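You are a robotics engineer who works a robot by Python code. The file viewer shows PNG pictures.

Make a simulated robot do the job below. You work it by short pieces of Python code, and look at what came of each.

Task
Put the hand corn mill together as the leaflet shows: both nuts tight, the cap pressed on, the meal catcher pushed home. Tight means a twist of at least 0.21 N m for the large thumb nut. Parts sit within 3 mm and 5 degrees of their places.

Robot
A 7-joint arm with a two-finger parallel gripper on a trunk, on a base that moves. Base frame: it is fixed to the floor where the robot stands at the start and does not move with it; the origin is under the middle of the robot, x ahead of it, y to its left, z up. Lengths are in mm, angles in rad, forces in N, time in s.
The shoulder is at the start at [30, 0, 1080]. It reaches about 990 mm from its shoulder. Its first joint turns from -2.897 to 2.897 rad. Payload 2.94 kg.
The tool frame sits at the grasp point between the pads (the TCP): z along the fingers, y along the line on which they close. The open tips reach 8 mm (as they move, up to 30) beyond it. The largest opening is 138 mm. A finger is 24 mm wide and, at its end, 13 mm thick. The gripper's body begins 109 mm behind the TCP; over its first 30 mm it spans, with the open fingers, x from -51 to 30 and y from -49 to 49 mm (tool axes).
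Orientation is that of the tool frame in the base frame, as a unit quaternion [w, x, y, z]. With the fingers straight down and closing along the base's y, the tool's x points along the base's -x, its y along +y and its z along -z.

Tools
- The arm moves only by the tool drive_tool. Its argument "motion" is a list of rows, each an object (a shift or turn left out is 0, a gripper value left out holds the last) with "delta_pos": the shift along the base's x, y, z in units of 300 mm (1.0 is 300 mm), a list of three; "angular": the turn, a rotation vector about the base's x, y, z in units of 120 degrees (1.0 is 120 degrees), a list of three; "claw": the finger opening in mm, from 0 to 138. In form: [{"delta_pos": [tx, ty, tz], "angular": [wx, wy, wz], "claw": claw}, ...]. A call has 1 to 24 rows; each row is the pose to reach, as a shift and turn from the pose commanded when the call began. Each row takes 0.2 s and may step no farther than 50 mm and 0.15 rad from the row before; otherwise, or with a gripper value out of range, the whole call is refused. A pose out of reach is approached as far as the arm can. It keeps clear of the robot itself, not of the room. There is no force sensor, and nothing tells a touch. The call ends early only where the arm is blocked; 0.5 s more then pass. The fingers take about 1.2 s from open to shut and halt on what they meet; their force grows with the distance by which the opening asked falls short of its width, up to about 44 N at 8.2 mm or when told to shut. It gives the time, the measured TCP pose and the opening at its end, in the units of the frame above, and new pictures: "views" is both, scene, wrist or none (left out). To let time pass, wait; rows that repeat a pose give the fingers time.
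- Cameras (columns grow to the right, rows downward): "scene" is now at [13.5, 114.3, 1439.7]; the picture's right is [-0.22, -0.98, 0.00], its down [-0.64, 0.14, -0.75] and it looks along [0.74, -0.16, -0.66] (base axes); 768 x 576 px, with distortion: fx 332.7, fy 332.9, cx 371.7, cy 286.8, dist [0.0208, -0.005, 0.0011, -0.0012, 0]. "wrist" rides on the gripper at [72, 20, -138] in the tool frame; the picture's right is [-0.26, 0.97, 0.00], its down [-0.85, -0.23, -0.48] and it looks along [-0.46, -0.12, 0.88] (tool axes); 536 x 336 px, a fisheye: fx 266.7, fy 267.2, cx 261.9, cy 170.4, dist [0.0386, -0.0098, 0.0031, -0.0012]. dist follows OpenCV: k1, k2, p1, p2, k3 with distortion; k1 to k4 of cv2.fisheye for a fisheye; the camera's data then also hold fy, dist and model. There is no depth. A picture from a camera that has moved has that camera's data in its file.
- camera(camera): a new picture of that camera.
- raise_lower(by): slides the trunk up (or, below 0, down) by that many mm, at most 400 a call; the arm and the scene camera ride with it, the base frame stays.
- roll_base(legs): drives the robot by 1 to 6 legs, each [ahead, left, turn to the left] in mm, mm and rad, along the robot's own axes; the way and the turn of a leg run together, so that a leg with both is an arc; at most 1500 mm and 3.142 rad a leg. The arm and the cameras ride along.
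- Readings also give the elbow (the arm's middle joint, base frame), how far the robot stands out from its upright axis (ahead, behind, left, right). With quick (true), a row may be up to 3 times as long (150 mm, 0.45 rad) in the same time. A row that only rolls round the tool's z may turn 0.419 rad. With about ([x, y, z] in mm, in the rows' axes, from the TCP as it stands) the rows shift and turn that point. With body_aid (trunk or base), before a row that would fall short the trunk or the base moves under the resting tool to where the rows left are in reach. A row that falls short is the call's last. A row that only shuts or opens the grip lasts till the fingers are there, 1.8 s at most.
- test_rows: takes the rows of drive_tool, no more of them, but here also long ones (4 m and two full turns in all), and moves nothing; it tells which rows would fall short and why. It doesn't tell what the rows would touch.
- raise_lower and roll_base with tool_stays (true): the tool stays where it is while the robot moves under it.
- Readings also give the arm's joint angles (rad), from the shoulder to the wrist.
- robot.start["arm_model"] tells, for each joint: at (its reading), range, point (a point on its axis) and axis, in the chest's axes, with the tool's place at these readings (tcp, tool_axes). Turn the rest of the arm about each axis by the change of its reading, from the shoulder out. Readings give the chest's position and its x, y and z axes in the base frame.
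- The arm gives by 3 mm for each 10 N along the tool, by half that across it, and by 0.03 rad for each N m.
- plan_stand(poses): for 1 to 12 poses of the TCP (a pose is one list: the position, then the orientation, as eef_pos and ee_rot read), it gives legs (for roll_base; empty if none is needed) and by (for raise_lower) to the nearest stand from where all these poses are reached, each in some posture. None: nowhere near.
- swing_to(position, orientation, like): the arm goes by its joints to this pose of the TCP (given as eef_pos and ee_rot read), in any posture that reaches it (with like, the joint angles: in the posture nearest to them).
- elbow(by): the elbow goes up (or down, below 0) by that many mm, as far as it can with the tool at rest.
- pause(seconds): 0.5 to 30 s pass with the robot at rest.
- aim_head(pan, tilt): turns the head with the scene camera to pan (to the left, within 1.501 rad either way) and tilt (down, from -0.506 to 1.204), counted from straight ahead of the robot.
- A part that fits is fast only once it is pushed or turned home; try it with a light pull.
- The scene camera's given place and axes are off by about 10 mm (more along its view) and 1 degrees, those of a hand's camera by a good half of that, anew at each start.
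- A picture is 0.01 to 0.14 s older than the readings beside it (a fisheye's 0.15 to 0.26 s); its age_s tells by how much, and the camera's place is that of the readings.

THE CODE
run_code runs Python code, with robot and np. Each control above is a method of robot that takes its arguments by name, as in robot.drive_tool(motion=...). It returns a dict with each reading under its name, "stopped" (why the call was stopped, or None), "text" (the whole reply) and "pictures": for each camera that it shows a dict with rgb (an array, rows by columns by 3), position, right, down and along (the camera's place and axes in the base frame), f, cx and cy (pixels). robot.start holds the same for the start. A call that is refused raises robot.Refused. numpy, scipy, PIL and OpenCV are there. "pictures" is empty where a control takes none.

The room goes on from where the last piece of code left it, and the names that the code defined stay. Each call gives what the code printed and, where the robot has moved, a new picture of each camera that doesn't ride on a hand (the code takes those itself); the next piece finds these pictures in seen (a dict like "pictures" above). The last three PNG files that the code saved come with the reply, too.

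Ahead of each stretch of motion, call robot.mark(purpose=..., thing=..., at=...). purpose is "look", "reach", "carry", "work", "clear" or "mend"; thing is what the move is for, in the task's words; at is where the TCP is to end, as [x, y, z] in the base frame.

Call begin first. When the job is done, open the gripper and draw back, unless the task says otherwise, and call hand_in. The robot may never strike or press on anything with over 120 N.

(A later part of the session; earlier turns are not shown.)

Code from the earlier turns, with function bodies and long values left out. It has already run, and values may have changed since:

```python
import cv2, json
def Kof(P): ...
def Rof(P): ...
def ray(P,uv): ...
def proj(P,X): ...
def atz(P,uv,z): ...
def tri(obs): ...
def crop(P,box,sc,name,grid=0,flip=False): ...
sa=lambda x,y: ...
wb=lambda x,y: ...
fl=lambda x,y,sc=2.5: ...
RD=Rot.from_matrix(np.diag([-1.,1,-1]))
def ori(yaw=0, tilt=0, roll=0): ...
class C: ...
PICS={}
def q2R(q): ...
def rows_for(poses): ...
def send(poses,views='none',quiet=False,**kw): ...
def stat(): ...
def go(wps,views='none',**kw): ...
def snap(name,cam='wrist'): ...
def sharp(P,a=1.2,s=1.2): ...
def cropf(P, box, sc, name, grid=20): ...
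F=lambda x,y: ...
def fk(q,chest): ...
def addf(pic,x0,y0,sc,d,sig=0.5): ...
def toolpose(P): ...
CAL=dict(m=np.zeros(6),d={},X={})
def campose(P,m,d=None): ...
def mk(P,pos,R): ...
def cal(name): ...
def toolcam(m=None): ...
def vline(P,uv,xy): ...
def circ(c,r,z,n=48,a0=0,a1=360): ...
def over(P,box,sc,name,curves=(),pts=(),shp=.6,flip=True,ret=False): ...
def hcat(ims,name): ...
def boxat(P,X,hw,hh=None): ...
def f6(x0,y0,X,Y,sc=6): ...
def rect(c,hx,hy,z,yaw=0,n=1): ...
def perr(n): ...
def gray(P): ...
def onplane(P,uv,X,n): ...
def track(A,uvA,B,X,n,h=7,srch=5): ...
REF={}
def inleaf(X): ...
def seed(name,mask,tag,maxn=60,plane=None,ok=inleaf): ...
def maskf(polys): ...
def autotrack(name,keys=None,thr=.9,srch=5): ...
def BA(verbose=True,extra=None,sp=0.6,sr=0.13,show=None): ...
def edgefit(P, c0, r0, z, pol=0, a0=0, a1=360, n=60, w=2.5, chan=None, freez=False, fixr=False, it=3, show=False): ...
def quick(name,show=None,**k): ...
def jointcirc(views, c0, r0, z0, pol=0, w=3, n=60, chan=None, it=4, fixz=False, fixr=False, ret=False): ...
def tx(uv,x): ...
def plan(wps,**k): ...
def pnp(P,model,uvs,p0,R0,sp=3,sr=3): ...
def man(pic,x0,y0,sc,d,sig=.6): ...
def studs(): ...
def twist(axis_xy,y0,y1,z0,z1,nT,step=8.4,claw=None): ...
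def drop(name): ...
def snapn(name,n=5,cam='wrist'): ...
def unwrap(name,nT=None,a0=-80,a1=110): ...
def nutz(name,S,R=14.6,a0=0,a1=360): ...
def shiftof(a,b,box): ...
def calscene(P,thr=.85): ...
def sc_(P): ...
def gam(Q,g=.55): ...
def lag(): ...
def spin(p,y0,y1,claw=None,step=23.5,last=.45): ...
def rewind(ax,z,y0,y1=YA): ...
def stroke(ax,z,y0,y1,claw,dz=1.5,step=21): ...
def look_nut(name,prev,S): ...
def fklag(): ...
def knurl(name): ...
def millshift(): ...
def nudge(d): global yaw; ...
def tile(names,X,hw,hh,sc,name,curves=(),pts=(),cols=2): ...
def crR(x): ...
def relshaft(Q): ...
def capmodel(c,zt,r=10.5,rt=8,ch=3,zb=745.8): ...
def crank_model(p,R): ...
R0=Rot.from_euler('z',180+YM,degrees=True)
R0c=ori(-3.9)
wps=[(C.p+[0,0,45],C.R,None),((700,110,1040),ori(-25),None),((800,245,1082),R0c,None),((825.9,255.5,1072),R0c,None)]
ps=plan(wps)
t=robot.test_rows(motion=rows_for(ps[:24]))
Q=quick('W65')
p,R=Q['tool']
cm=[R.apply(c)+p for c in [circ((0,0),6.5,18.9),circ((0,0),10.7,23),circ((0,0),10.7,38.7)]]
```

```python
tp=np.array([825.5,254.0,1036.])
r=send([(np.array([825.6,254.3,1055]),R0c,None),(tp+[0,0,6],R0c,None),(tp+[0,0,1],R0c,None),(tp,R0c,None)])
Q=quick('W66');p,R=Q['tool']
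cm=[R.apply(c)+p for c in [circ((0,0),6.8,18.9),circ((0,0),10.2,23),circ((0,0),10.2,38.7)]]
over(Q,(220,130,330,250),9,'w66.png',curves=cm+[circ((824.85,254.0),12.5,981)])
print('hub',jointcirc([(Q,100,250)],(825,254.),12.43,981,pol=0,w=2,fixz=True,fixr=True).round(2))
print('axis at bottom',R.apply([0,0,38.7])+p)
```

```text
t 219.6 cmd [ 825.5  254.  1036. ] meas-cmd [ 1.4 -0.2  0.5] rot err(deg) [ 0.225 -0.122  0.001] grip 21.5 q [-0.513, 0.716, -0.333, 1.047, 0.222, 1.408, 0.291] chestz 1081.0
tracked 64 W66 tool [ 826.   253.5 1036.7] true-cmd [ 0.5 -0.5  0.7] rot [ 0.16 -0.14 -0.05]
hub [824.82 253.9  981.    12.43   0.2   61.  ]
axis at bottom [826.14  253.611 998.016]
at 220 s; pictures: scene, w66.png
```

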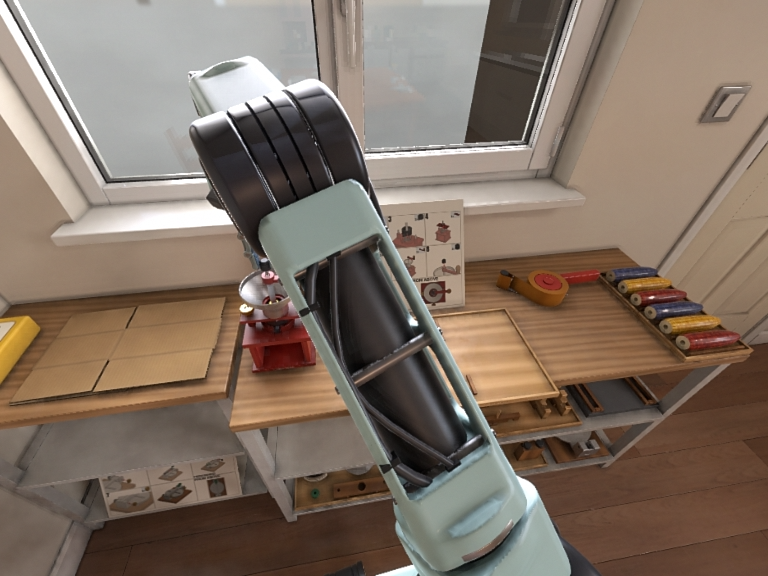

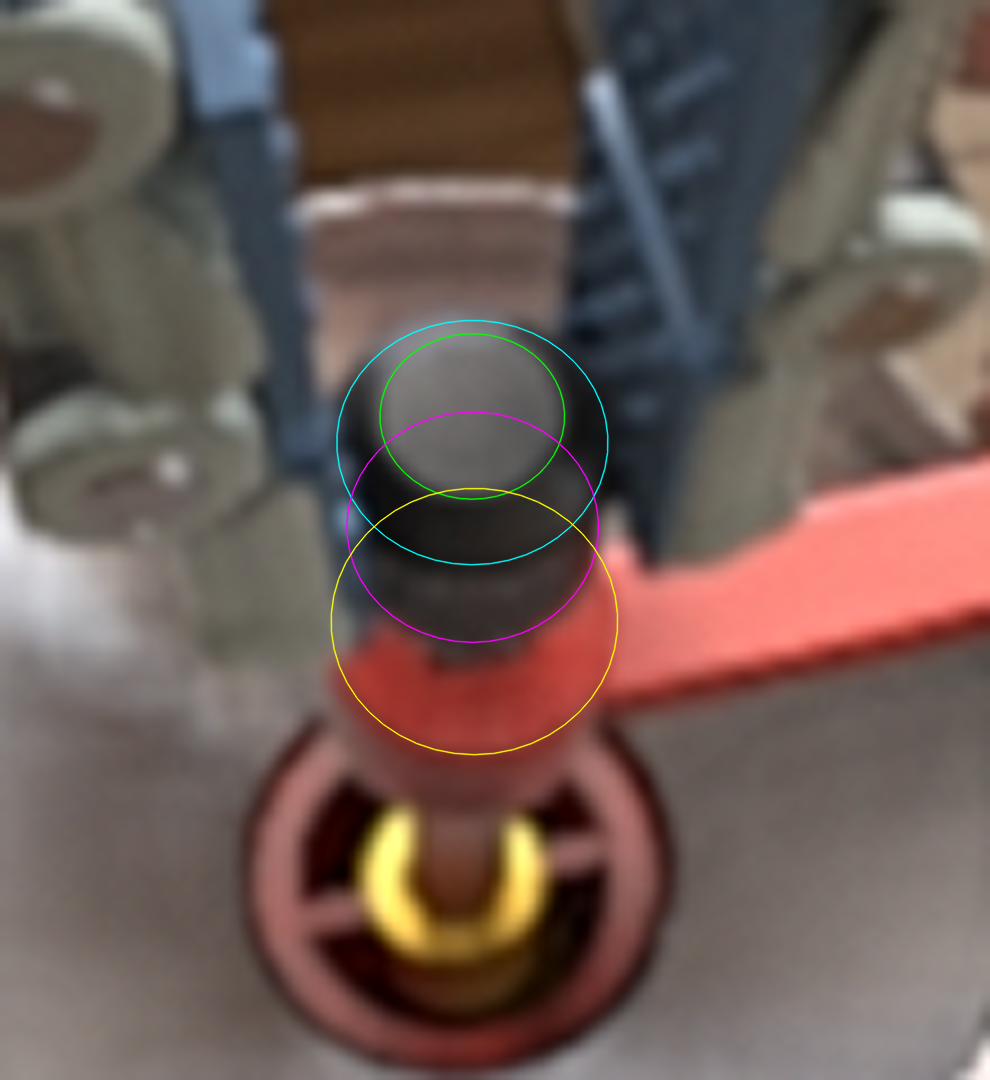

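```python
robot.mark(purpose='work',thing='cap',at=[825.5,256,1019])
r=send([(np.array([825.3,254.3,z]),R0c,None) for z in (1033,1030.5,1028,1026,1024.5,1023.5)])
Q=quick('W67');p,R=Q['tool']
cm=[R.apply(c)+p for c in [circ((0,0),6.8,18.9),circ((0,0),10.2,23),circ((0,0),10.2,38.7)]]
over(Q,(220,130,330,250),9,'w67.png',curves=cm+[circ((824.85,254.0),12.5,981)])
print('axis at bottom',R.apply([0,0,38.7])+p)
```

```text
t 220.9 cmd [ 825.3  254.3 1023.5] meas-cmd [0.6 0.  1.9] rot err(deg) [ 0.225 -0.122  0.001] grip 21.5 q [-0.517, 0.716, -0.332, 1.08, 0.222, 1.375, 0.29] chestz 1081.1
tracked 64 W67 tool [ 824.9  253.9 1025. ] true-cmd [-0.4 -0.4  1.5] rot [ 0.17 -0.11 -0.02]
axis at bottom [824.943 254.008 986.311]
at 221 s; pictures: scene, w67.png
```

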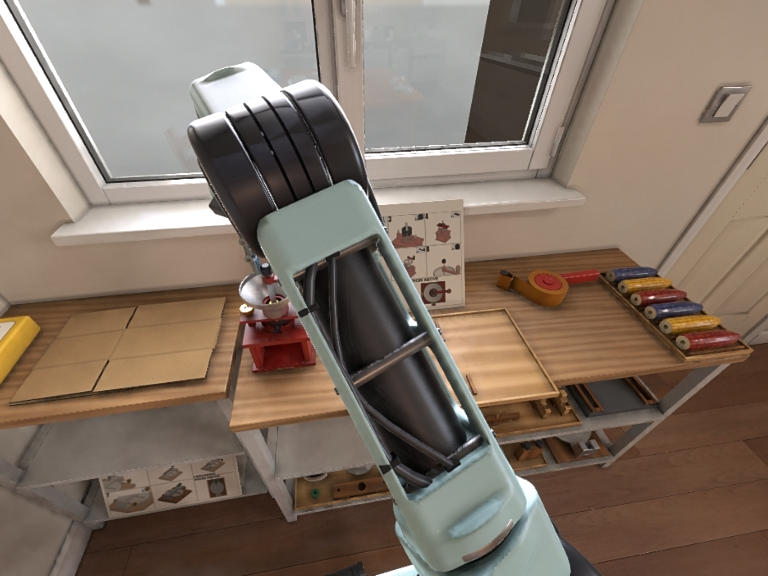

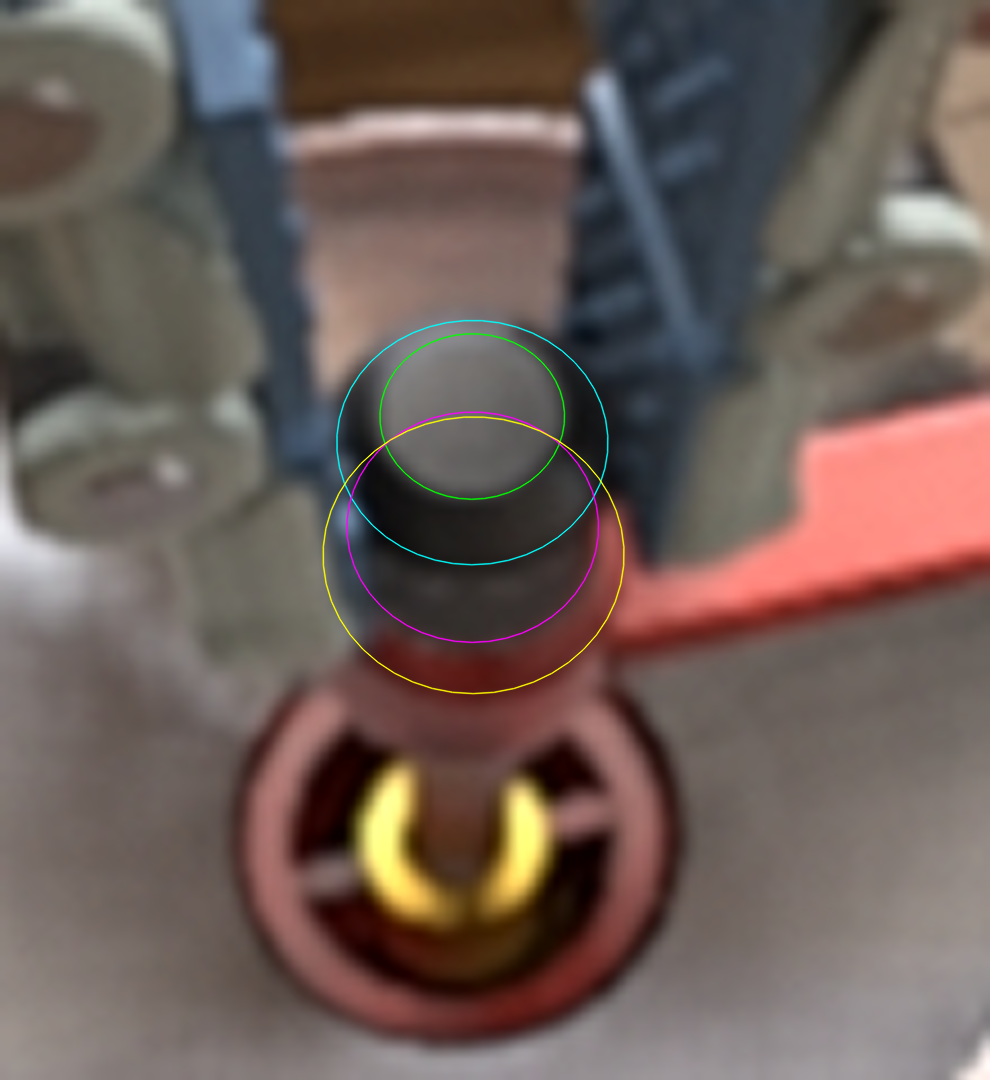

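```python
r=send([(np.array([x,y,z]),R0c,None) for x,y,z in ((825.6,255.3,1022),(825.9,256.3,1020),(826,256.8,1018),(826,256.8,1016),(826,256.8,1015),(826,256.8,1014.5))])
def capview(n):
    global Q,p,R
    Q=quick(n);p,R=Q['tool']
    cm=[R.apply(c)+p for c in [circ((0,0),6.8,18.9),circ((0,0),10.2,23),circ((0,0),10.2,38.7)]]
    a=over(Q,(220,130,330,250),6,'',curves=cm+[circ((825.9,256.7),12.5,981)],ret=True)
    b=over(Q,(300,110,440,230),6,'',curves=crank_model(np.array([825.9,256.7,980.8]),R0),ret=True)
    hcat([a,b],n.lower()+'.png')
    print('axis at bottom',R.apply([0,0,38.7])+p)
capview('W68')
```

```text
t 222.3 cmd [ 826.   256.8 1014.5] meas-cmd [-0.3 -0.8  5.8] rot err(deg) [ 0.217 -0.352  0.001] grip 21.5 q [-0.522, 0.721, -0.33, 1.086, 0.22, 1.361, 0.293] chestz 1079.8
tracked 63 W68 tool [ 824.6  256.5 1019.8] true-cmd [-1.4 -0.3  5.3] rot [ 0.15 -0.31 -0.04]
axis at bottom [824.771 256.598 981.113]
at 222 s; pictures: scene, w68.png
```

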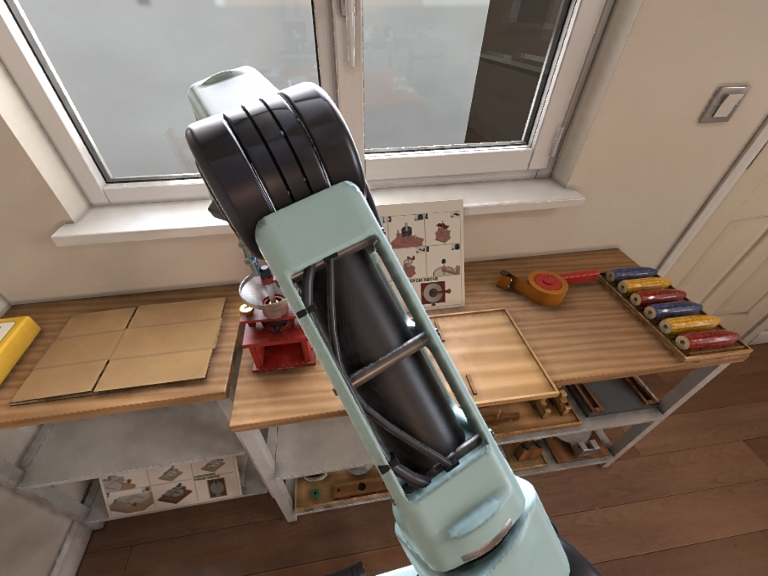

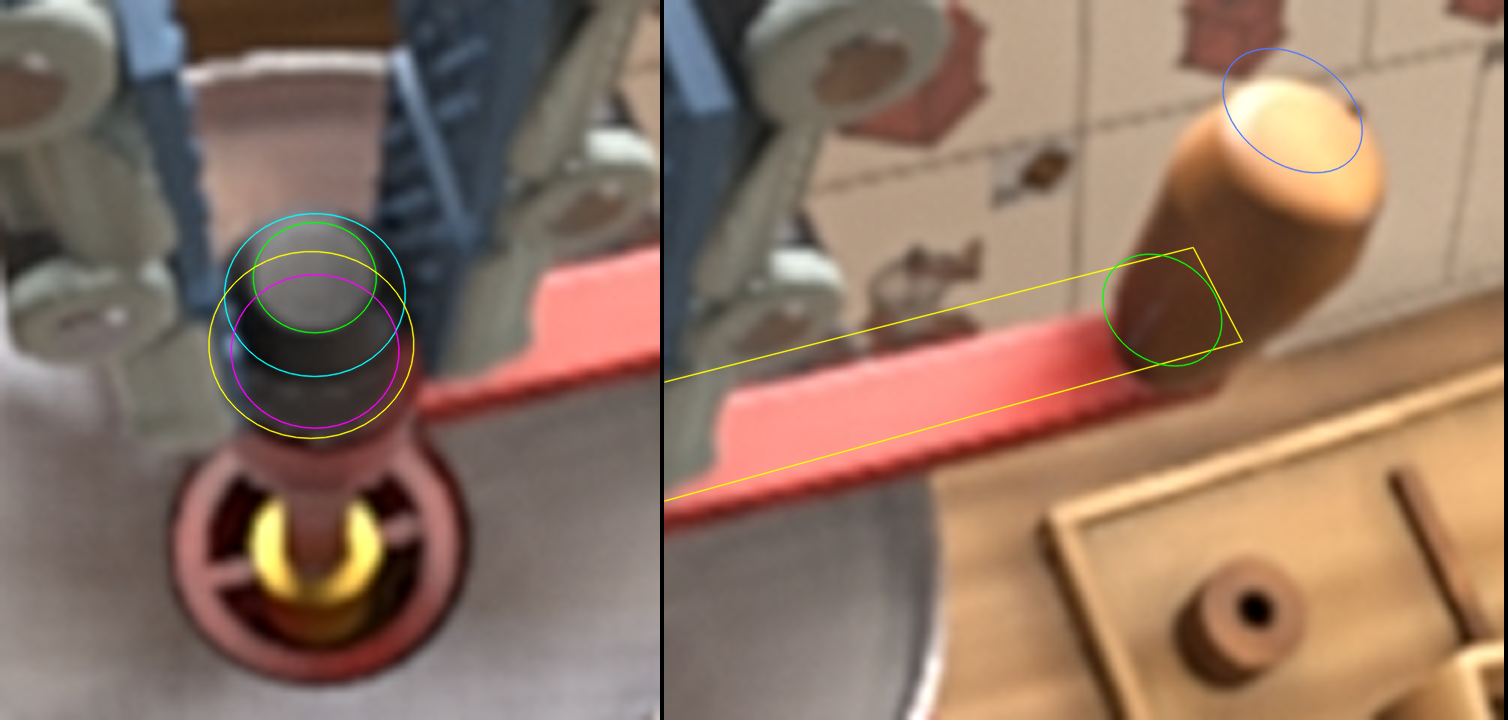

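```python
r=send([(np.array([x,y,z]),R0c,None) for x,y,z in ((826.8,257,1012),(827.2,257,1010),(827.4,257,1008.5),(827.4,257,1008))])
capview('W69')
```

```text
t 223.1 cmd [ 827.4  257.  1008. ] meas-cmd [-0.7  0.4 11.5] rot err(deg) [ 0.103 -0.348  0.001] grip 21.5 q [-0.518, 0.73, -0.328, 1.073, 0.22, 1.367, 0.293] chestz 1081.5
tracked 64 W69 tool [ 826.   256.9 1019.9] true-cmd [-1.4 -0.1 11.9] rot [ 0.07 -0.32  0.05]
axis at bottom [826.18  256.902 981.182]
at 223 s; pictures: scene, w69.png
```

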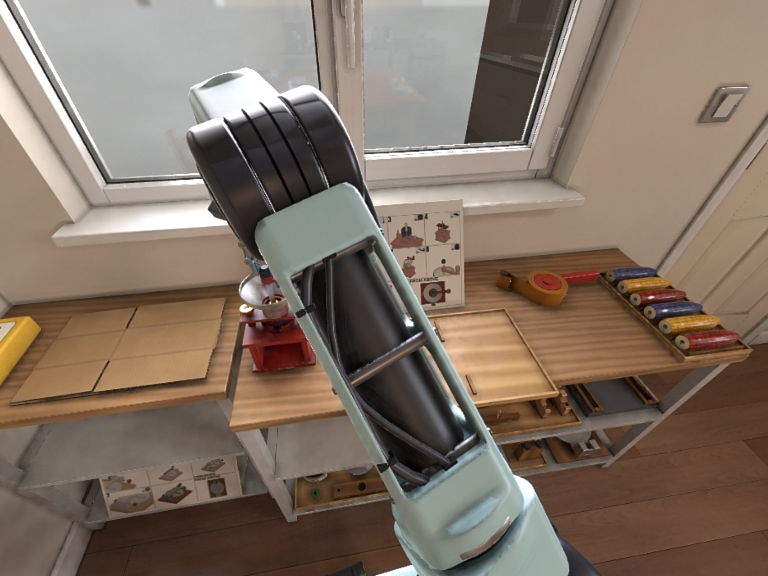

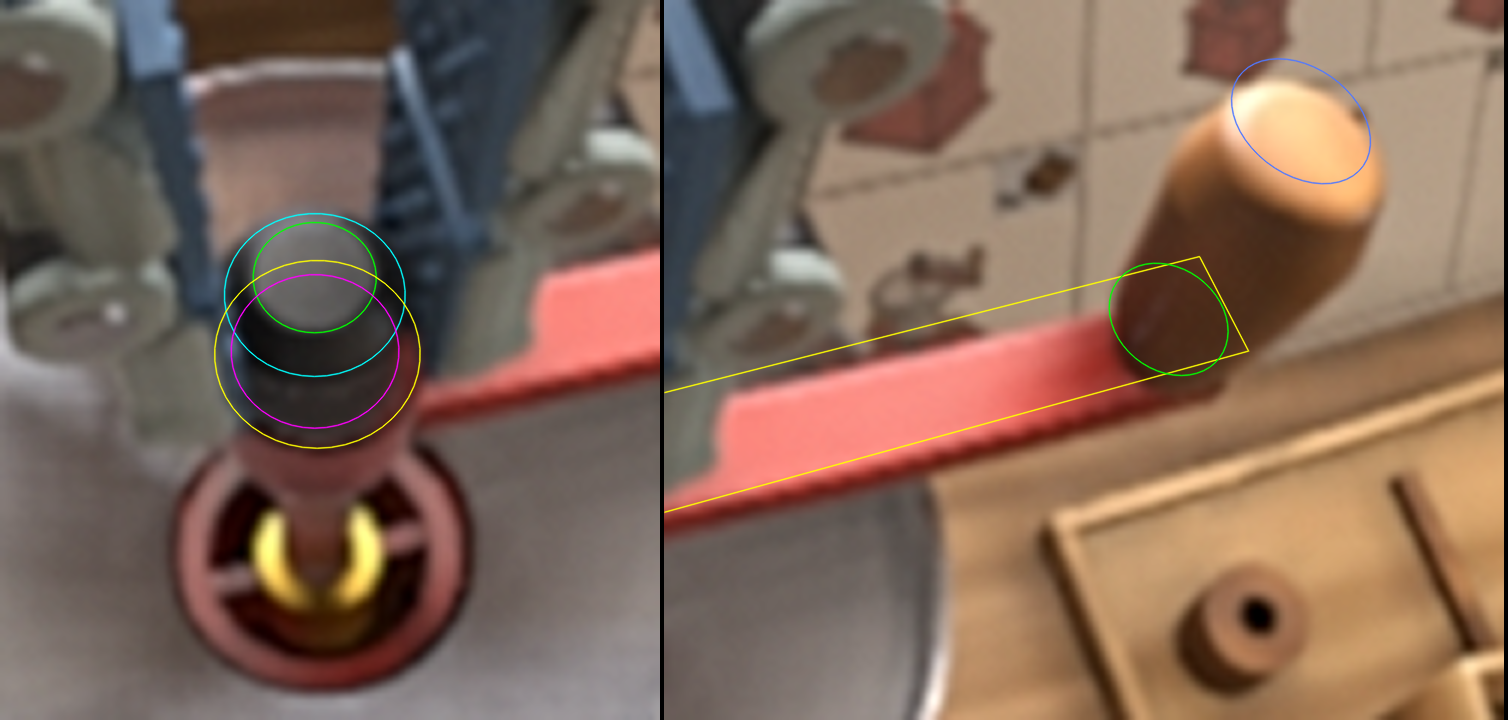

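```python
r=send([(np.array([x,y,z]),R0c,None) for x,y,z in ((826.4,256.8,1015),(825.6,256.7,1020),(825.4,256.7,1022.5),(825.4,256.7,1023.2))])
capview('W70')
```

```text
t 224.0 cmd [ 825.4  256.7 1023.2] meas-cmd [ 0.4 -1.  -1.5] rot err(deg) [-0.118 -0.111  0.001] grip 21.5 q [-0.52, 0.723, -0.328, 1.075, 0.216, 1.374, 0.297] chestz 1079.5
tracked 64 W70 tool [ 825.5  256.3 1021. ] true-cmd [ 0.1 -0.4 -2.2] rot [ 0.04 -0.21 -0.03]
axis at bottom [825.618 256.346 982.32 ]
at 224 s; pictures: scene, w70.png
```

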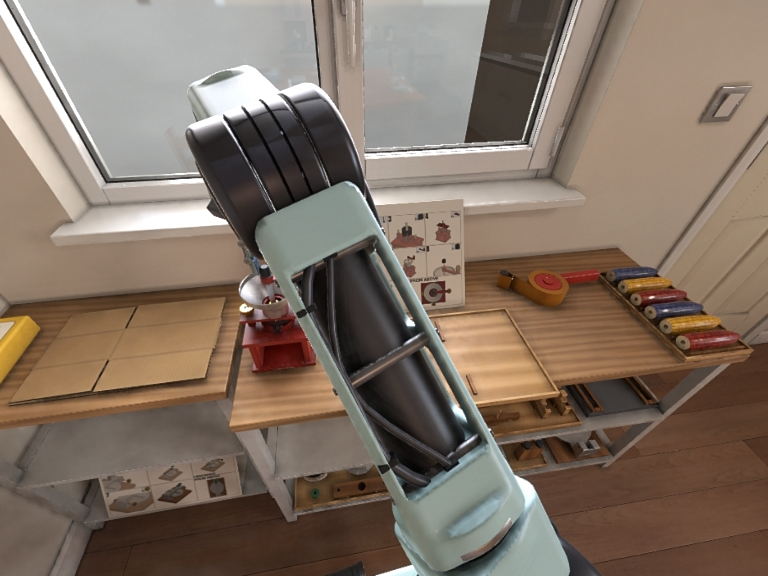

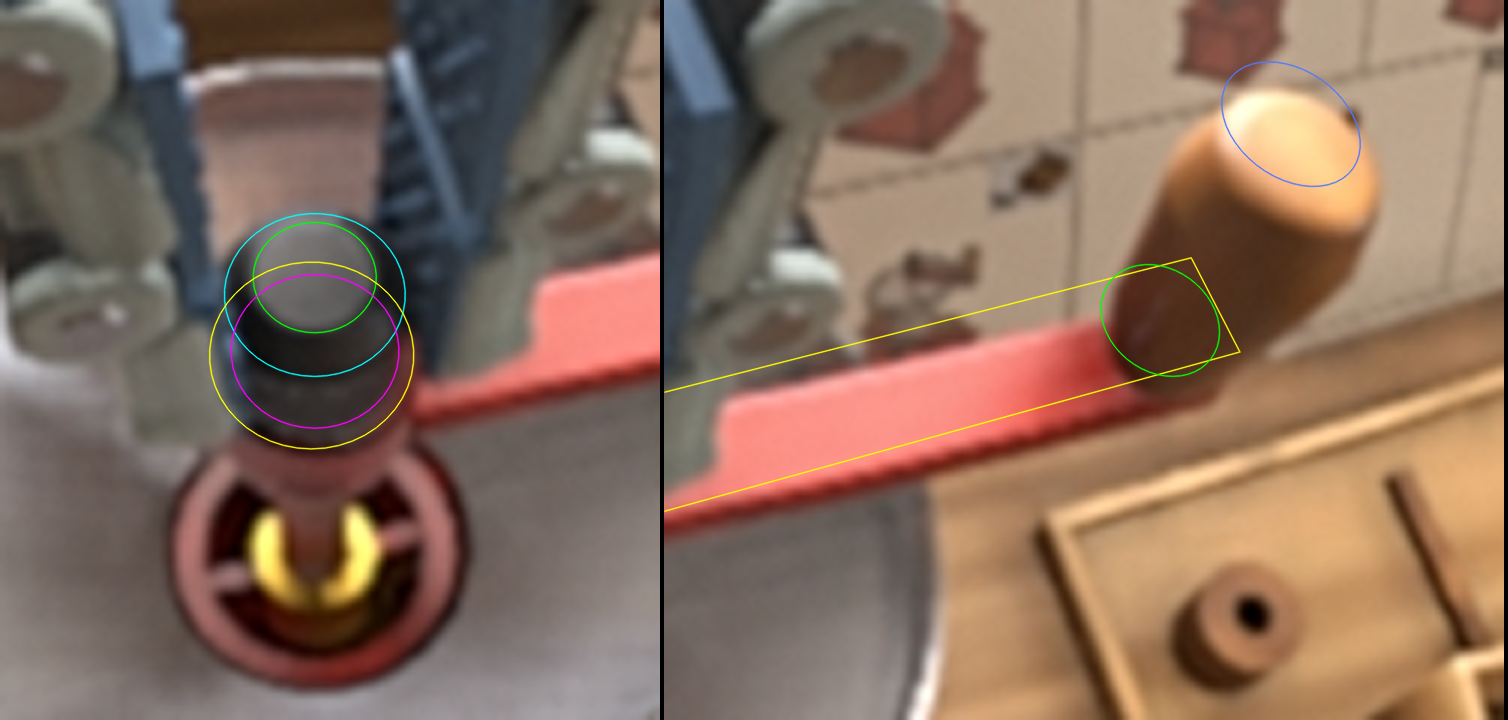

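```python
def ecc(a,b,box):
    A=gray(PICS[a])[::-1,::-1].copy();B=gray(PICS[b])[::-1,::-1].copy();x0,y0,x1,y1=box
    wm=np.array([[1,0,x0],[0,1,y0]],np.float32)
    cc,wm=cv2.findTransformECC(A[y0:y1,x0:x1].copy(),B,wm,cv2.MOTION_TRANSLATION,(3,100,1e-6),None,1);return round(cc,3),(wm[:,2]-[x0,y0]).round(2)
for a,b in (('W68','W69'),('W69','W70'),('W68','W70')):
    print(a,b,'captop',ecc(a,b,(260,163,285,188)),'hub',ecc(a,b,(260,198,286,214)),'arm',ecc(a,b,(292,192,304,204)),'gold',ecc(a,b,(260,212,288,234)),'throat',ecc(a,b,(250,228,298,248)),'knob',ecc(a,b,(385,118,425,150)))
ims=[]
for n in ('W68','W69','W70'):
    im=over(cal(n),(248,175,298,235),11,'',ret=True).astype(np.float32)/255
    ims.append((np.clip(im*1.6,0,1)**.7*255).astype(np.uint8))
hcat(ims,'cmp.png')
```

```text
W68 W69 captop (0.999, array([-0.02, -0.03])) hub (0.951, array([0.33, 0.26])) arm (0.994, array([-0.05,  0.22])) gold (0.987, array([0.5 , 1.14])) throat (0.992, array([0.69, 1.14])) knob (0.996, array([0.33, 0.43]))
W69 W70 captop (0.999, array([0.03, 0.02])) hub (0.96, array([-0.51,  0.35])) arm (0.981, array([-0.76,  0.7 ])) gold (0.99, array([-0.68, -0.27])) throat (0.992, array([-0.78, -0.45])) knob (0.991, array([-1.03,  1.09]))
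W68 W70 captop (0.999, array([ 0.01, -0.02])) hub (0.956, array([-0.23,  0.63])) arm (0.986, array([-1.  ,  0.92])) gold (0.988, array([-0.16,  0.85])) throat (0.996, array([-0.09,  0.66])) knob (0.997, array([-0.7 ,  1.45]))
at 224 s; pictures: cmp.png
```

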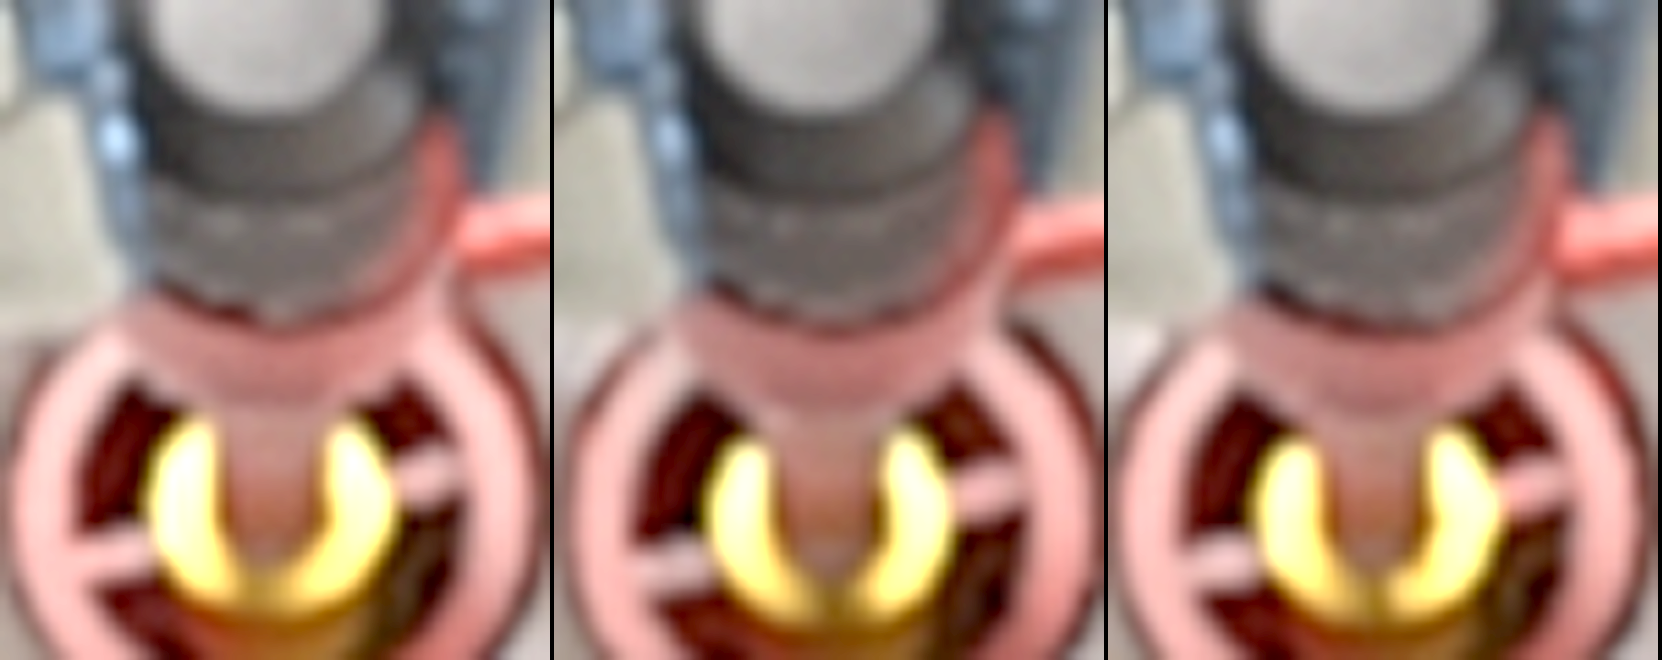

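```python
r=send([(np.array([x,y,z]),R0c,None) for x,y,z in ((825.5,256.9,1024.7),(825.5,256.9,1025.5))])
capview('W71')
for a,b in (('W70','W71'),('W69','W71')):
    print(a,b,'captop',ecc(a,b,(260,163,285,188)),'hub',ecc(a,b,(260,198,286,214)),'arm',ecc(a,b,(292,192,304,204)),'gold',ecc(a,b,(260,212,288,234)),'throat',ecc(a,b,(250,228,298,248)),'knob',ecc(a,b,(385,118,425,150)))
ims=[]
for n in ('W69','W70','W71'):
    im=over(cal(n),(248,175,298,235),11,'',ret=True).astype(np.float32)/255
    ims.append((np.clip(im*1.6,0,1)**.7*255).astype(np.uint8))
hcat(ims,'cmp.png')
```

```text
t 224.9 cmd [ 825.5  256.9 1025.5] meas-cmd [ 0.8 -0.4 -2.4] rot err(deg) [-0.004 -0.115  0.001] grip 21.5 q [-0.52, 0.721, -0.328, 1.073, 0.216, 1.377, 0.297] chestz 1079.7
tracked 64 W71 tool [ 825.7  256.9 1023. ] true-cmd [ 0.2  0.  -2.5] rot [-0.02 -0.04 -0.01]
axis at bottom [825.731 256.915 984.35 ]
W70 W71 captop (1.0, array([-0.01,  0.02])) hub (0.986, array([ 0.07, -0.01])) arm (0.999, array([ 0.25, -0.13])) gold (0.994, array([0.46, 0.35])) throat (0.996, array([0.43, 0.34])) knob (0.997, array([0.22, 0.12]))
W69 W71 captop (0.999, array([0.02, 0.05])) hub (0.967, array([-0.41,  0.39])) arm (0.986, array([-0.31,  0.54])) gold (0.988, array([-0.26,  0.09])) throat (0.989, array([-0.4 , -0.14])) knob (0.995, array([-0.77,  1.16]))
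at 225 s; pictures: scene, w71.png, cmp.png
```

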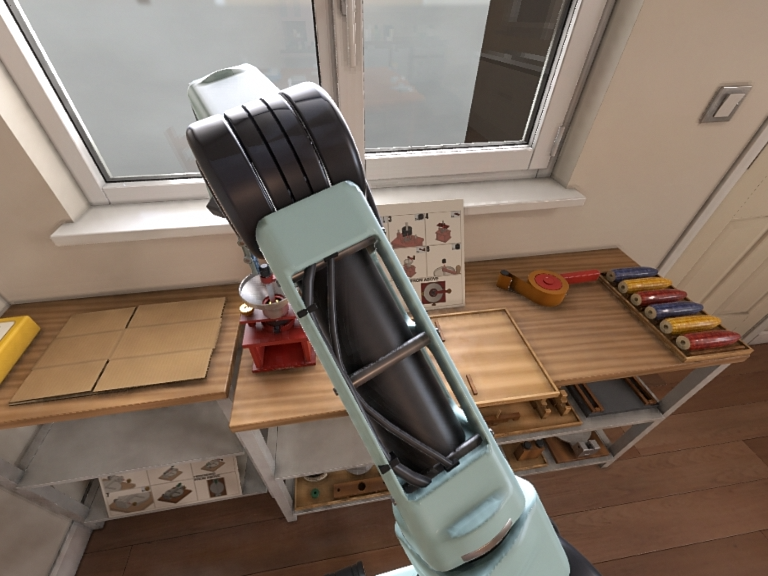

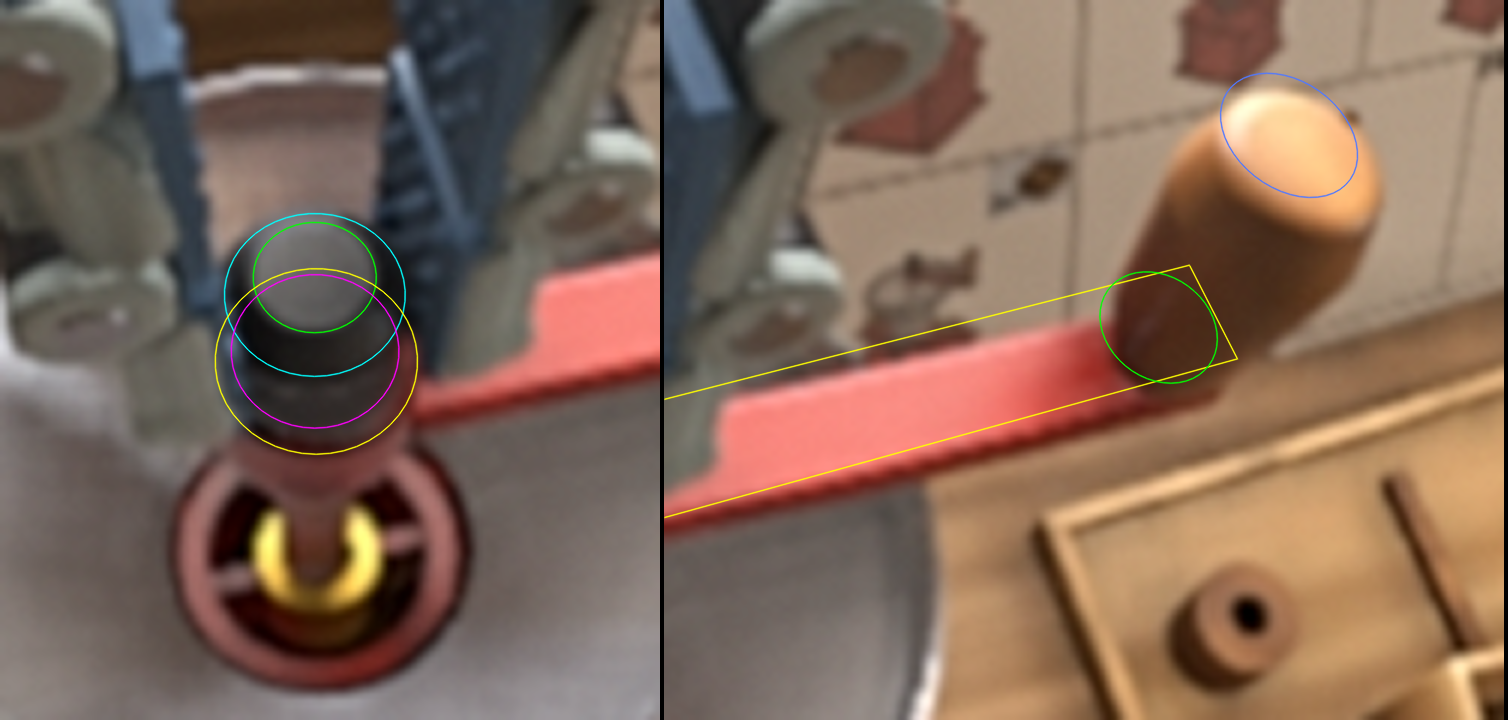

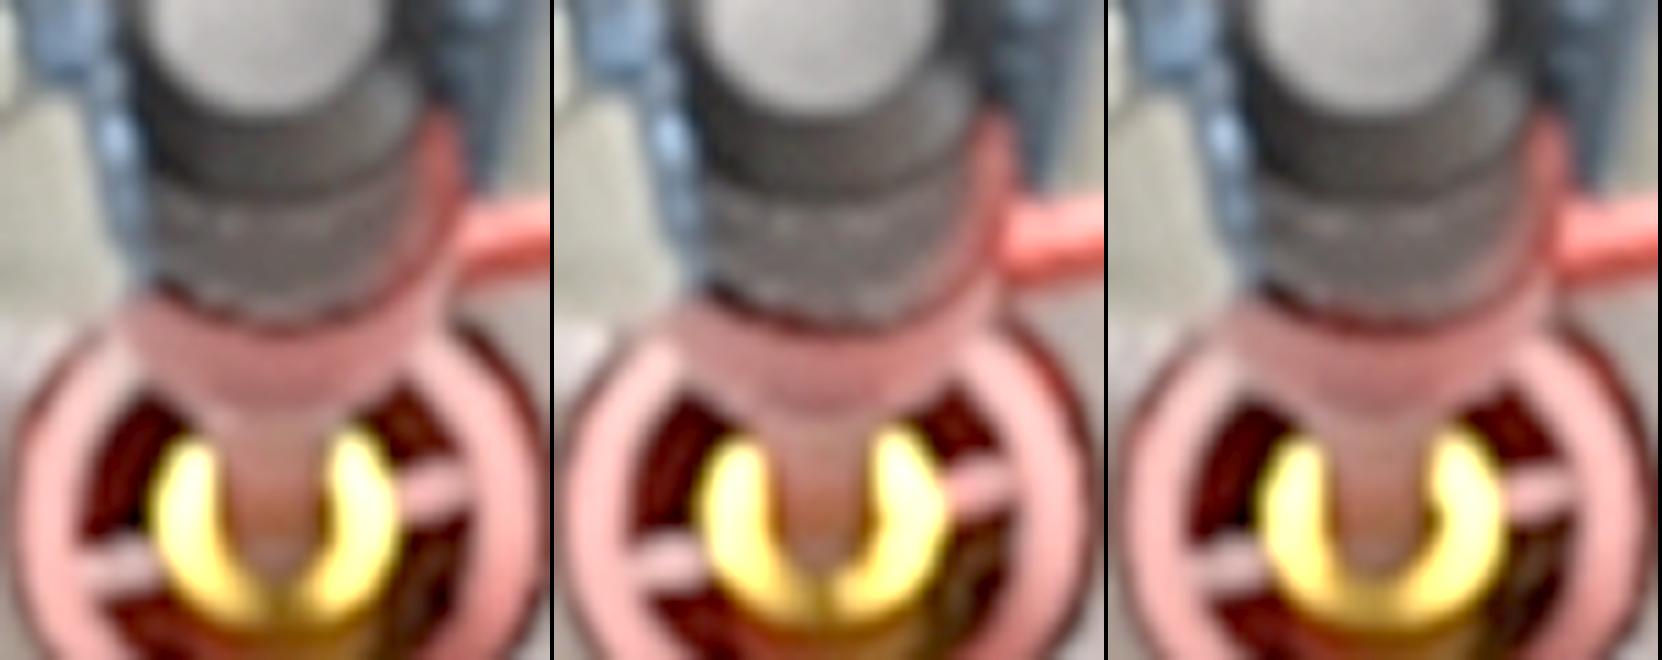

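```python
r=send([(np.array([x,y,z]),R0c,None) for x,y,z in ((826,256.9,1021),(826.6,257,1017),(826.9,257,1014),(826.9,257,1013.5))])
capview('W72')
a,b='W69','W72'
print(a,b,'captop',ecc(a,b,(260,163,285,188)),'hub',ecc(a,b,(260,198,286,214)),'arm',ecc(a,b,(292,192,304,204)),'gold',ecc(a,b,(260,212,288,234)),'throat',ecc(a,b,(250,228,298,248)),'knob',ecc(a,b,(385,118,425,150)))
```

```text
t 225.8 cmd [ 826.9  257.  1013.5] meas-cmd [-0.9 -0.6  7.8] rot err(deg) [-0.004 -0.115  0.001] grip 21.5 q [-0.517, 0.728, -0.325, 1.072, 0.218, 1.372, 0.295] chestz 1081.2
tracked 64 W72 tool [ 826.   256.7 1021.1] true-cmd [-0.9 -0.3  7.6] rot [ 0.04 -0.14 -0.02]
axis at bottom [826.046 256.747 982.401]
W69 W72 captop (0.999, array([0.02, 0.02])) hub (0.961, array([-0.36,  0.31])) arm (0.982, array([-0.11,  0.55])) gold (0.989, array([-0.17, -0.14])) throat (0.988, array([-0.27, -0.25])) knob (0.992, array([-0.72,  1.1 ]))
at 226 s; pictures: scene, w72.png
```

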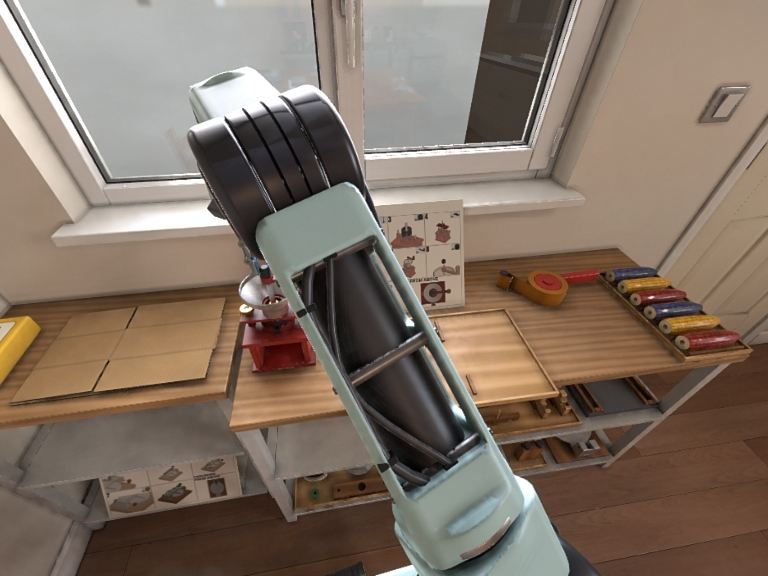

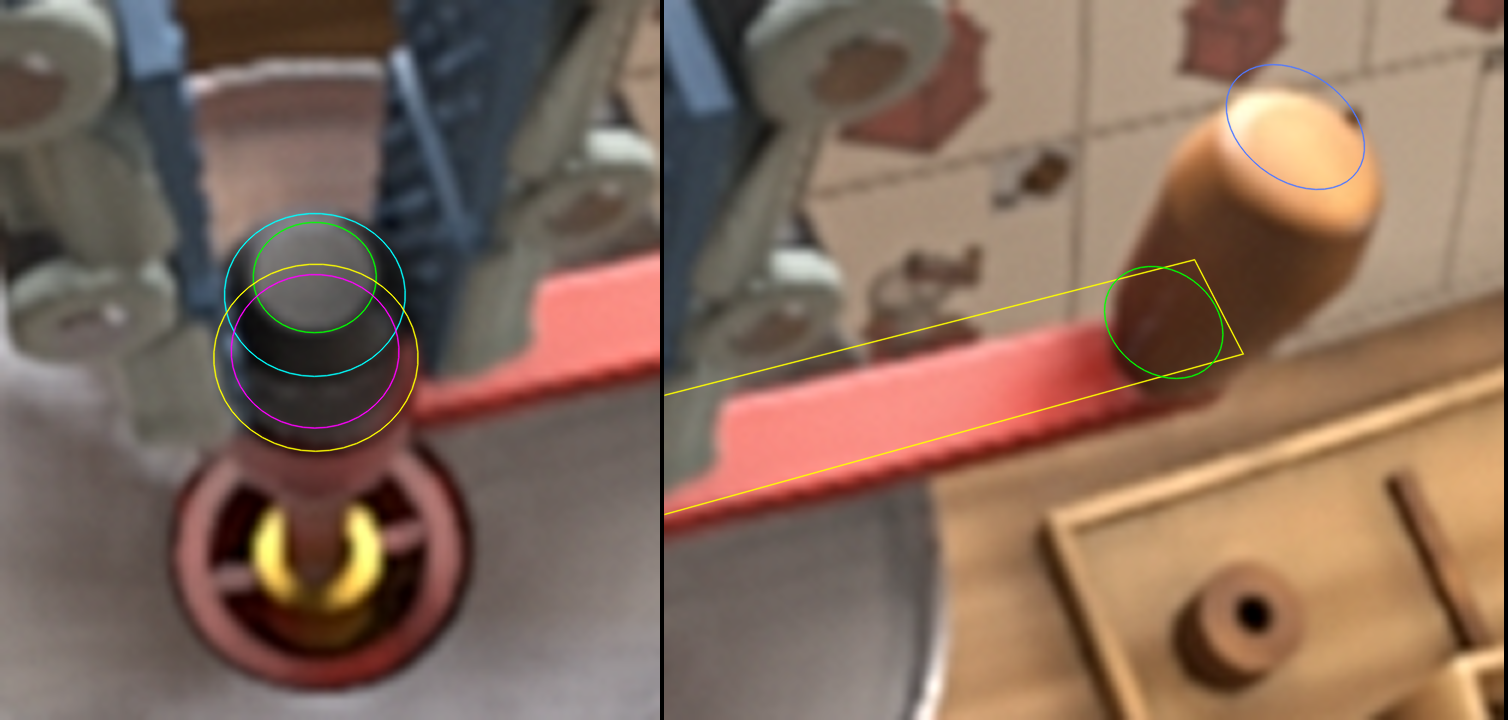

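```python
r=send([(np.array([x,y,z]),R0c,None) for x,y,z in ((827.2,257,1010),(827.5,257,1007.5),(827.6,257,1006.5))])
capview('W73')
for a,b in (('W69','W73'),('W72','W73')):
    print(a,b,'captop',ecc(a,b,(260,163,285,188)),'hub',ecc(a,b,(260,198,286,214)),'arm',ecc(a,b,(292,192,304,204)),'gold',ecc(a,b,(260,212,288,234)),'throat',ecc(a,b,(250,228,298,248)),'knob',ecc(a,b,(385,118,425,150)))
```

```text
t 226.5 cmd [ 827.6  257.  1006.5] meas-cmd [-1.4 -0.8 14.7] rot err(deg) [ 0.099 -0.462  0.001] grip 21.5 q [-0.517, 0.728, -0.325, 1.075, 0.218, 1.363, 0.295] chestz 1080.6
tracked 64 W73 tool [ 825.7  256.6 1020.9] true-cmd [-1.9 -0.4 14.4] rot [ 0.12 -0.48  0.05]
axis at bottom [826.07  256.727 982.161]
W69 W73 captop (0.999, array([-0.02,  0.03])) hub (0.967, array([-0.25,  0.53])) arm (0.986, array([-0.2,  0.7])) gold (0.996, array([0.16, 0.36])) throat (0.996, array([0.19, 0.22])) knob (0.996, array([-0.41,  1.17]))
W72 W73 captop (0.998, array([-0.03,  0.01])) hub (0.989, array([0.04, 0.19])) arm (0.998, array([0.12, 0.13])) gold (0.991, array([0.32, 0.52])) throat (0.99, array([0.46, 0.47])) knob (0.997, array([0.38, 0.1 ]))
at 227 s; pictures: scene, w73.png
```

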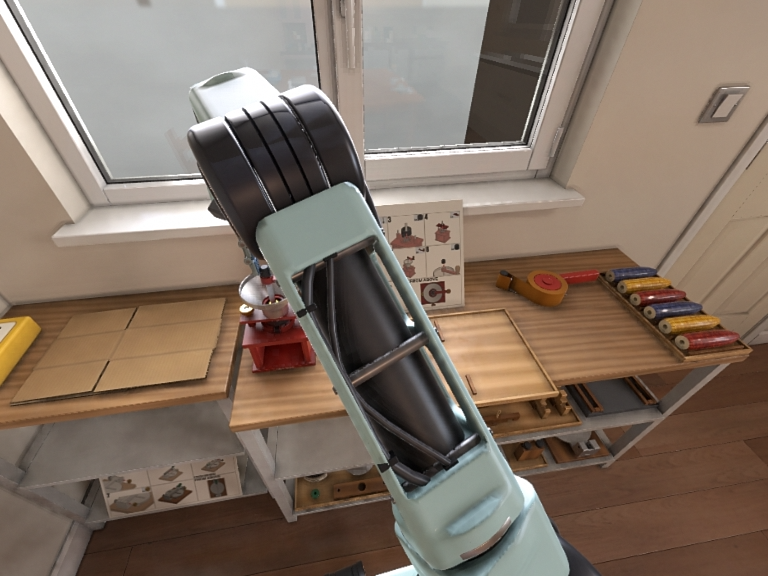

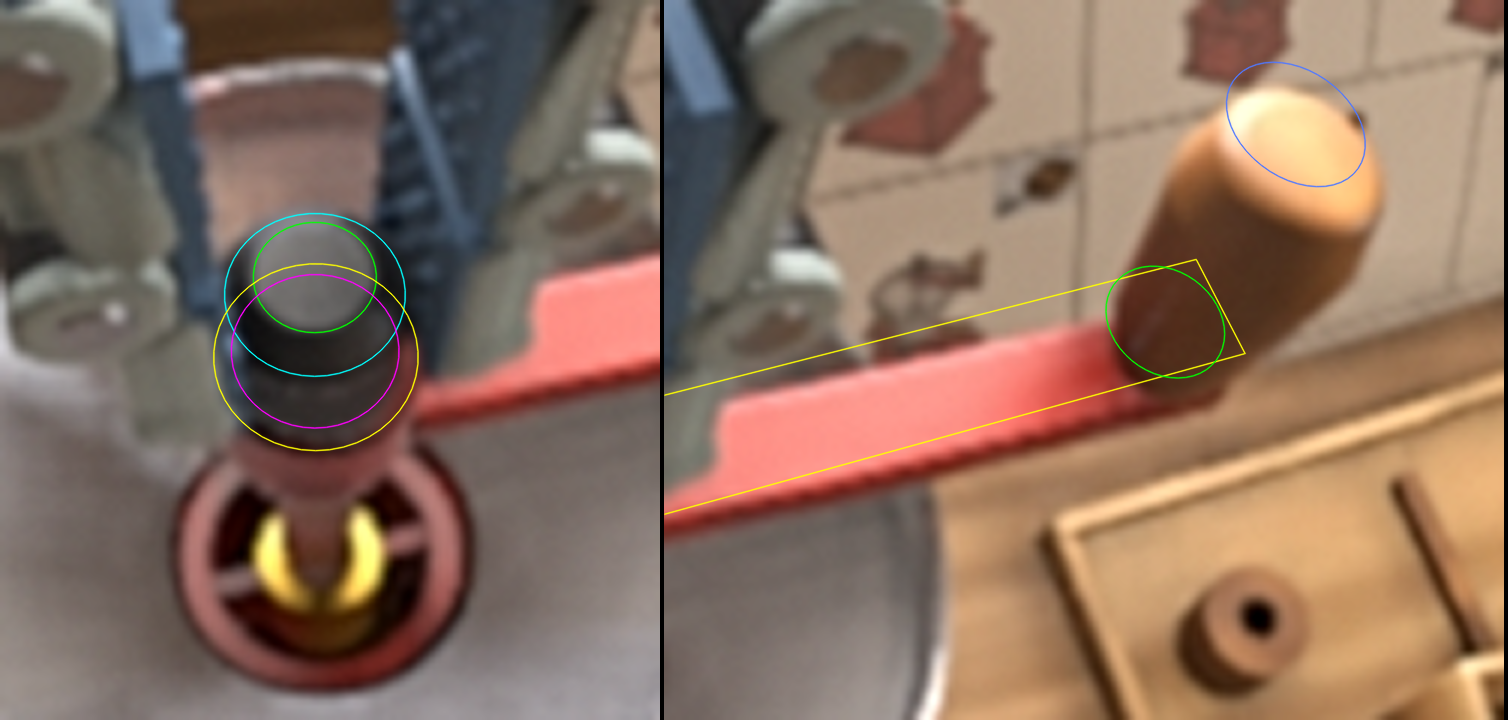

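```python
X=np.array([768,261,780.])
for n in PICS:
    if n[0]=='W':
        try: Qn=cal(n)
        except Exception as e: continue
        d=X-Qn['position'];uv=proj(Qn,X)
        el=np.degrees(np.arctan2(-d[2],np.hypot(d[0],d[1])))
        if 0<uv[0]<536 and 0<uv[1]<336 and el<72: print(n,Qn['position'].round(),'dist',round(np.linalg.norm(d)),'elev',round(el),np.round(F(*uv)))
print({k:v.round(1) for k,v in CAL['X'].items() if k[0] not in 'Ll' and not k[-1].isdigit()})
S=sc_(PICS['S64']);print(S['position'])
u,v=proj(S,X);over(S,(u-55,v-75,u+55,v+35),10,'sm.png',flip=False)
```

```text
W0 [ 359.  139. 1226.] dist 617 elev 46 [172. 119.]
W1 [ 582.  189. 1227.] dist 490 elev 66 [207. 206.]
W3 [ 733.   68. 1104.] dist 378 elev 59 [117. 300.]
W4 [ 735.   69. 1064.] dist 345 elev 56 [101. 310.]
W5 [ 732.   72. 1065.] dist 343 elev 56 [102. 308.]
W23 [723. -12. 973.] dist 337 elev 35 [234.  46.]
W24 [722.  -9. 920.] dist 307 elev 27 [231.   5.]
W25 [722.  -9. 920.] dist 307 elev 27 [231.   5.]
W26 [ 894.  166. 1074.] dist 334 elev 62 [303. 170.]
W27 [ 895.  167. 1059.] dist 320 elev 60 [303. 164.]
W28 [ 895.  167. 1058.] dist 319 elev 60 [303. 164.]
W30 [ 898.  219. 1055.] dist 307 elev 64 [338. 193.]
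W31 [ 899.  219. 1054.] dist 307 elev 63 [339. 192.]
W32 [ 895.  168. 1056.] dist 318 elev 60 [304. 164.]
W34 [ 900.  184. 1054.] dist 314 elev 61 [320. 171.]
W35 [ 900.  185. 1054.] dist 314 elev 61 [320. 171.]
W36 [ 900.  184. 1053.] dist 313 elev 61 [319. 170.]
W37 [ 900.  196. 1052.] dist 309 elev 62 [326. 176.]
W38 [ 901.  184. 1051.] dist 311 elev 60 [319. 170.]
W39 [ 886.  151. 1052.] dist 316 elev 59 [290. 157.]
W43 [ 908.  306. 1073.] dist 328 elev 63 [219. 188.]
W44 [ 909.  305. 1058.] dist 315 elev 62 [217. 181.]
W45 [ 910.  305. 1055.] dist 313 elev 62 [217. 178.]
W46 [ 910.  304. 1053.] dist 311 elev 61 [217. 178.]
{'studR': array([821.1, 197. , 891.9]), 'studL': array([830. , 317.3, 890.6]), 'bush': array([825.7, 257.1, 838.9]), 'mBR': array([880.5, 178. , 838.6]), 'mBL': array([889.4, 327.5, 838.9]), 'mFR': array([760.8, 186.7, 838.6]), 'bFR': array([755.8, 186.6, 742.5]), 'bFL': array([765.2, 337. , 745.8]), 'shaft': array([806. ,  46.7, 924. ]), 'nutL': array([747.6,  66.2, 759.9]), 'tBL': array([856.4,  83. , 752.6]), 'tFL': array([587.4, 103.2, 752.3]), 'mFL': array([770.7, 336. , 839.3]), 'crank': array([785.2, -89.4, 780.8]), 'dFL': array([664.4,  38.5, 797.9]), 'dFR': array([641.9, -54.7, 797.3]), 'dBL': array([767.4,  15.2, 798.2]), 'dBR': array([745. , -78.2, 798.1]), 'tBR': array([ 822.9, -354.1,  753. ]), 'nutR': array([ 673.3, -305.1,  759.1]), 'brL': array([ 608.6, -145.2,  761.6]), 'brR': array([ 599.6, -264.8,  753.6]), 'brC': array([ 604. , -206.2,  777.7]), 'tFR': array([ 557.1, -336.2,  752.6]), 'brBR': array([ 625.2, -283.4,  750.2]), 'brBL': array([ 637.4, -131.8,  760.7]), 'brFL': array([ 581.8, -128.7,  762.5]), 'brFR': array([ 571.3, -277.4,  752.8]), 'cap': array([ 591.6, -311.3,  762.7]), 'sFR': array([792.8, 183.4, 878.3]), 'sFL':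 array([803.2, 332.8, 879.1]), 'sBL': array([859. , 329.2, 878.6]), 'sBR': array([848.1, 179.8, 879.6]), 'hold': array([805.6,  46.9, 769.8])}
[ 258.622  155.049 1425.28 ]
at 227 s; pictures: sm.png
```

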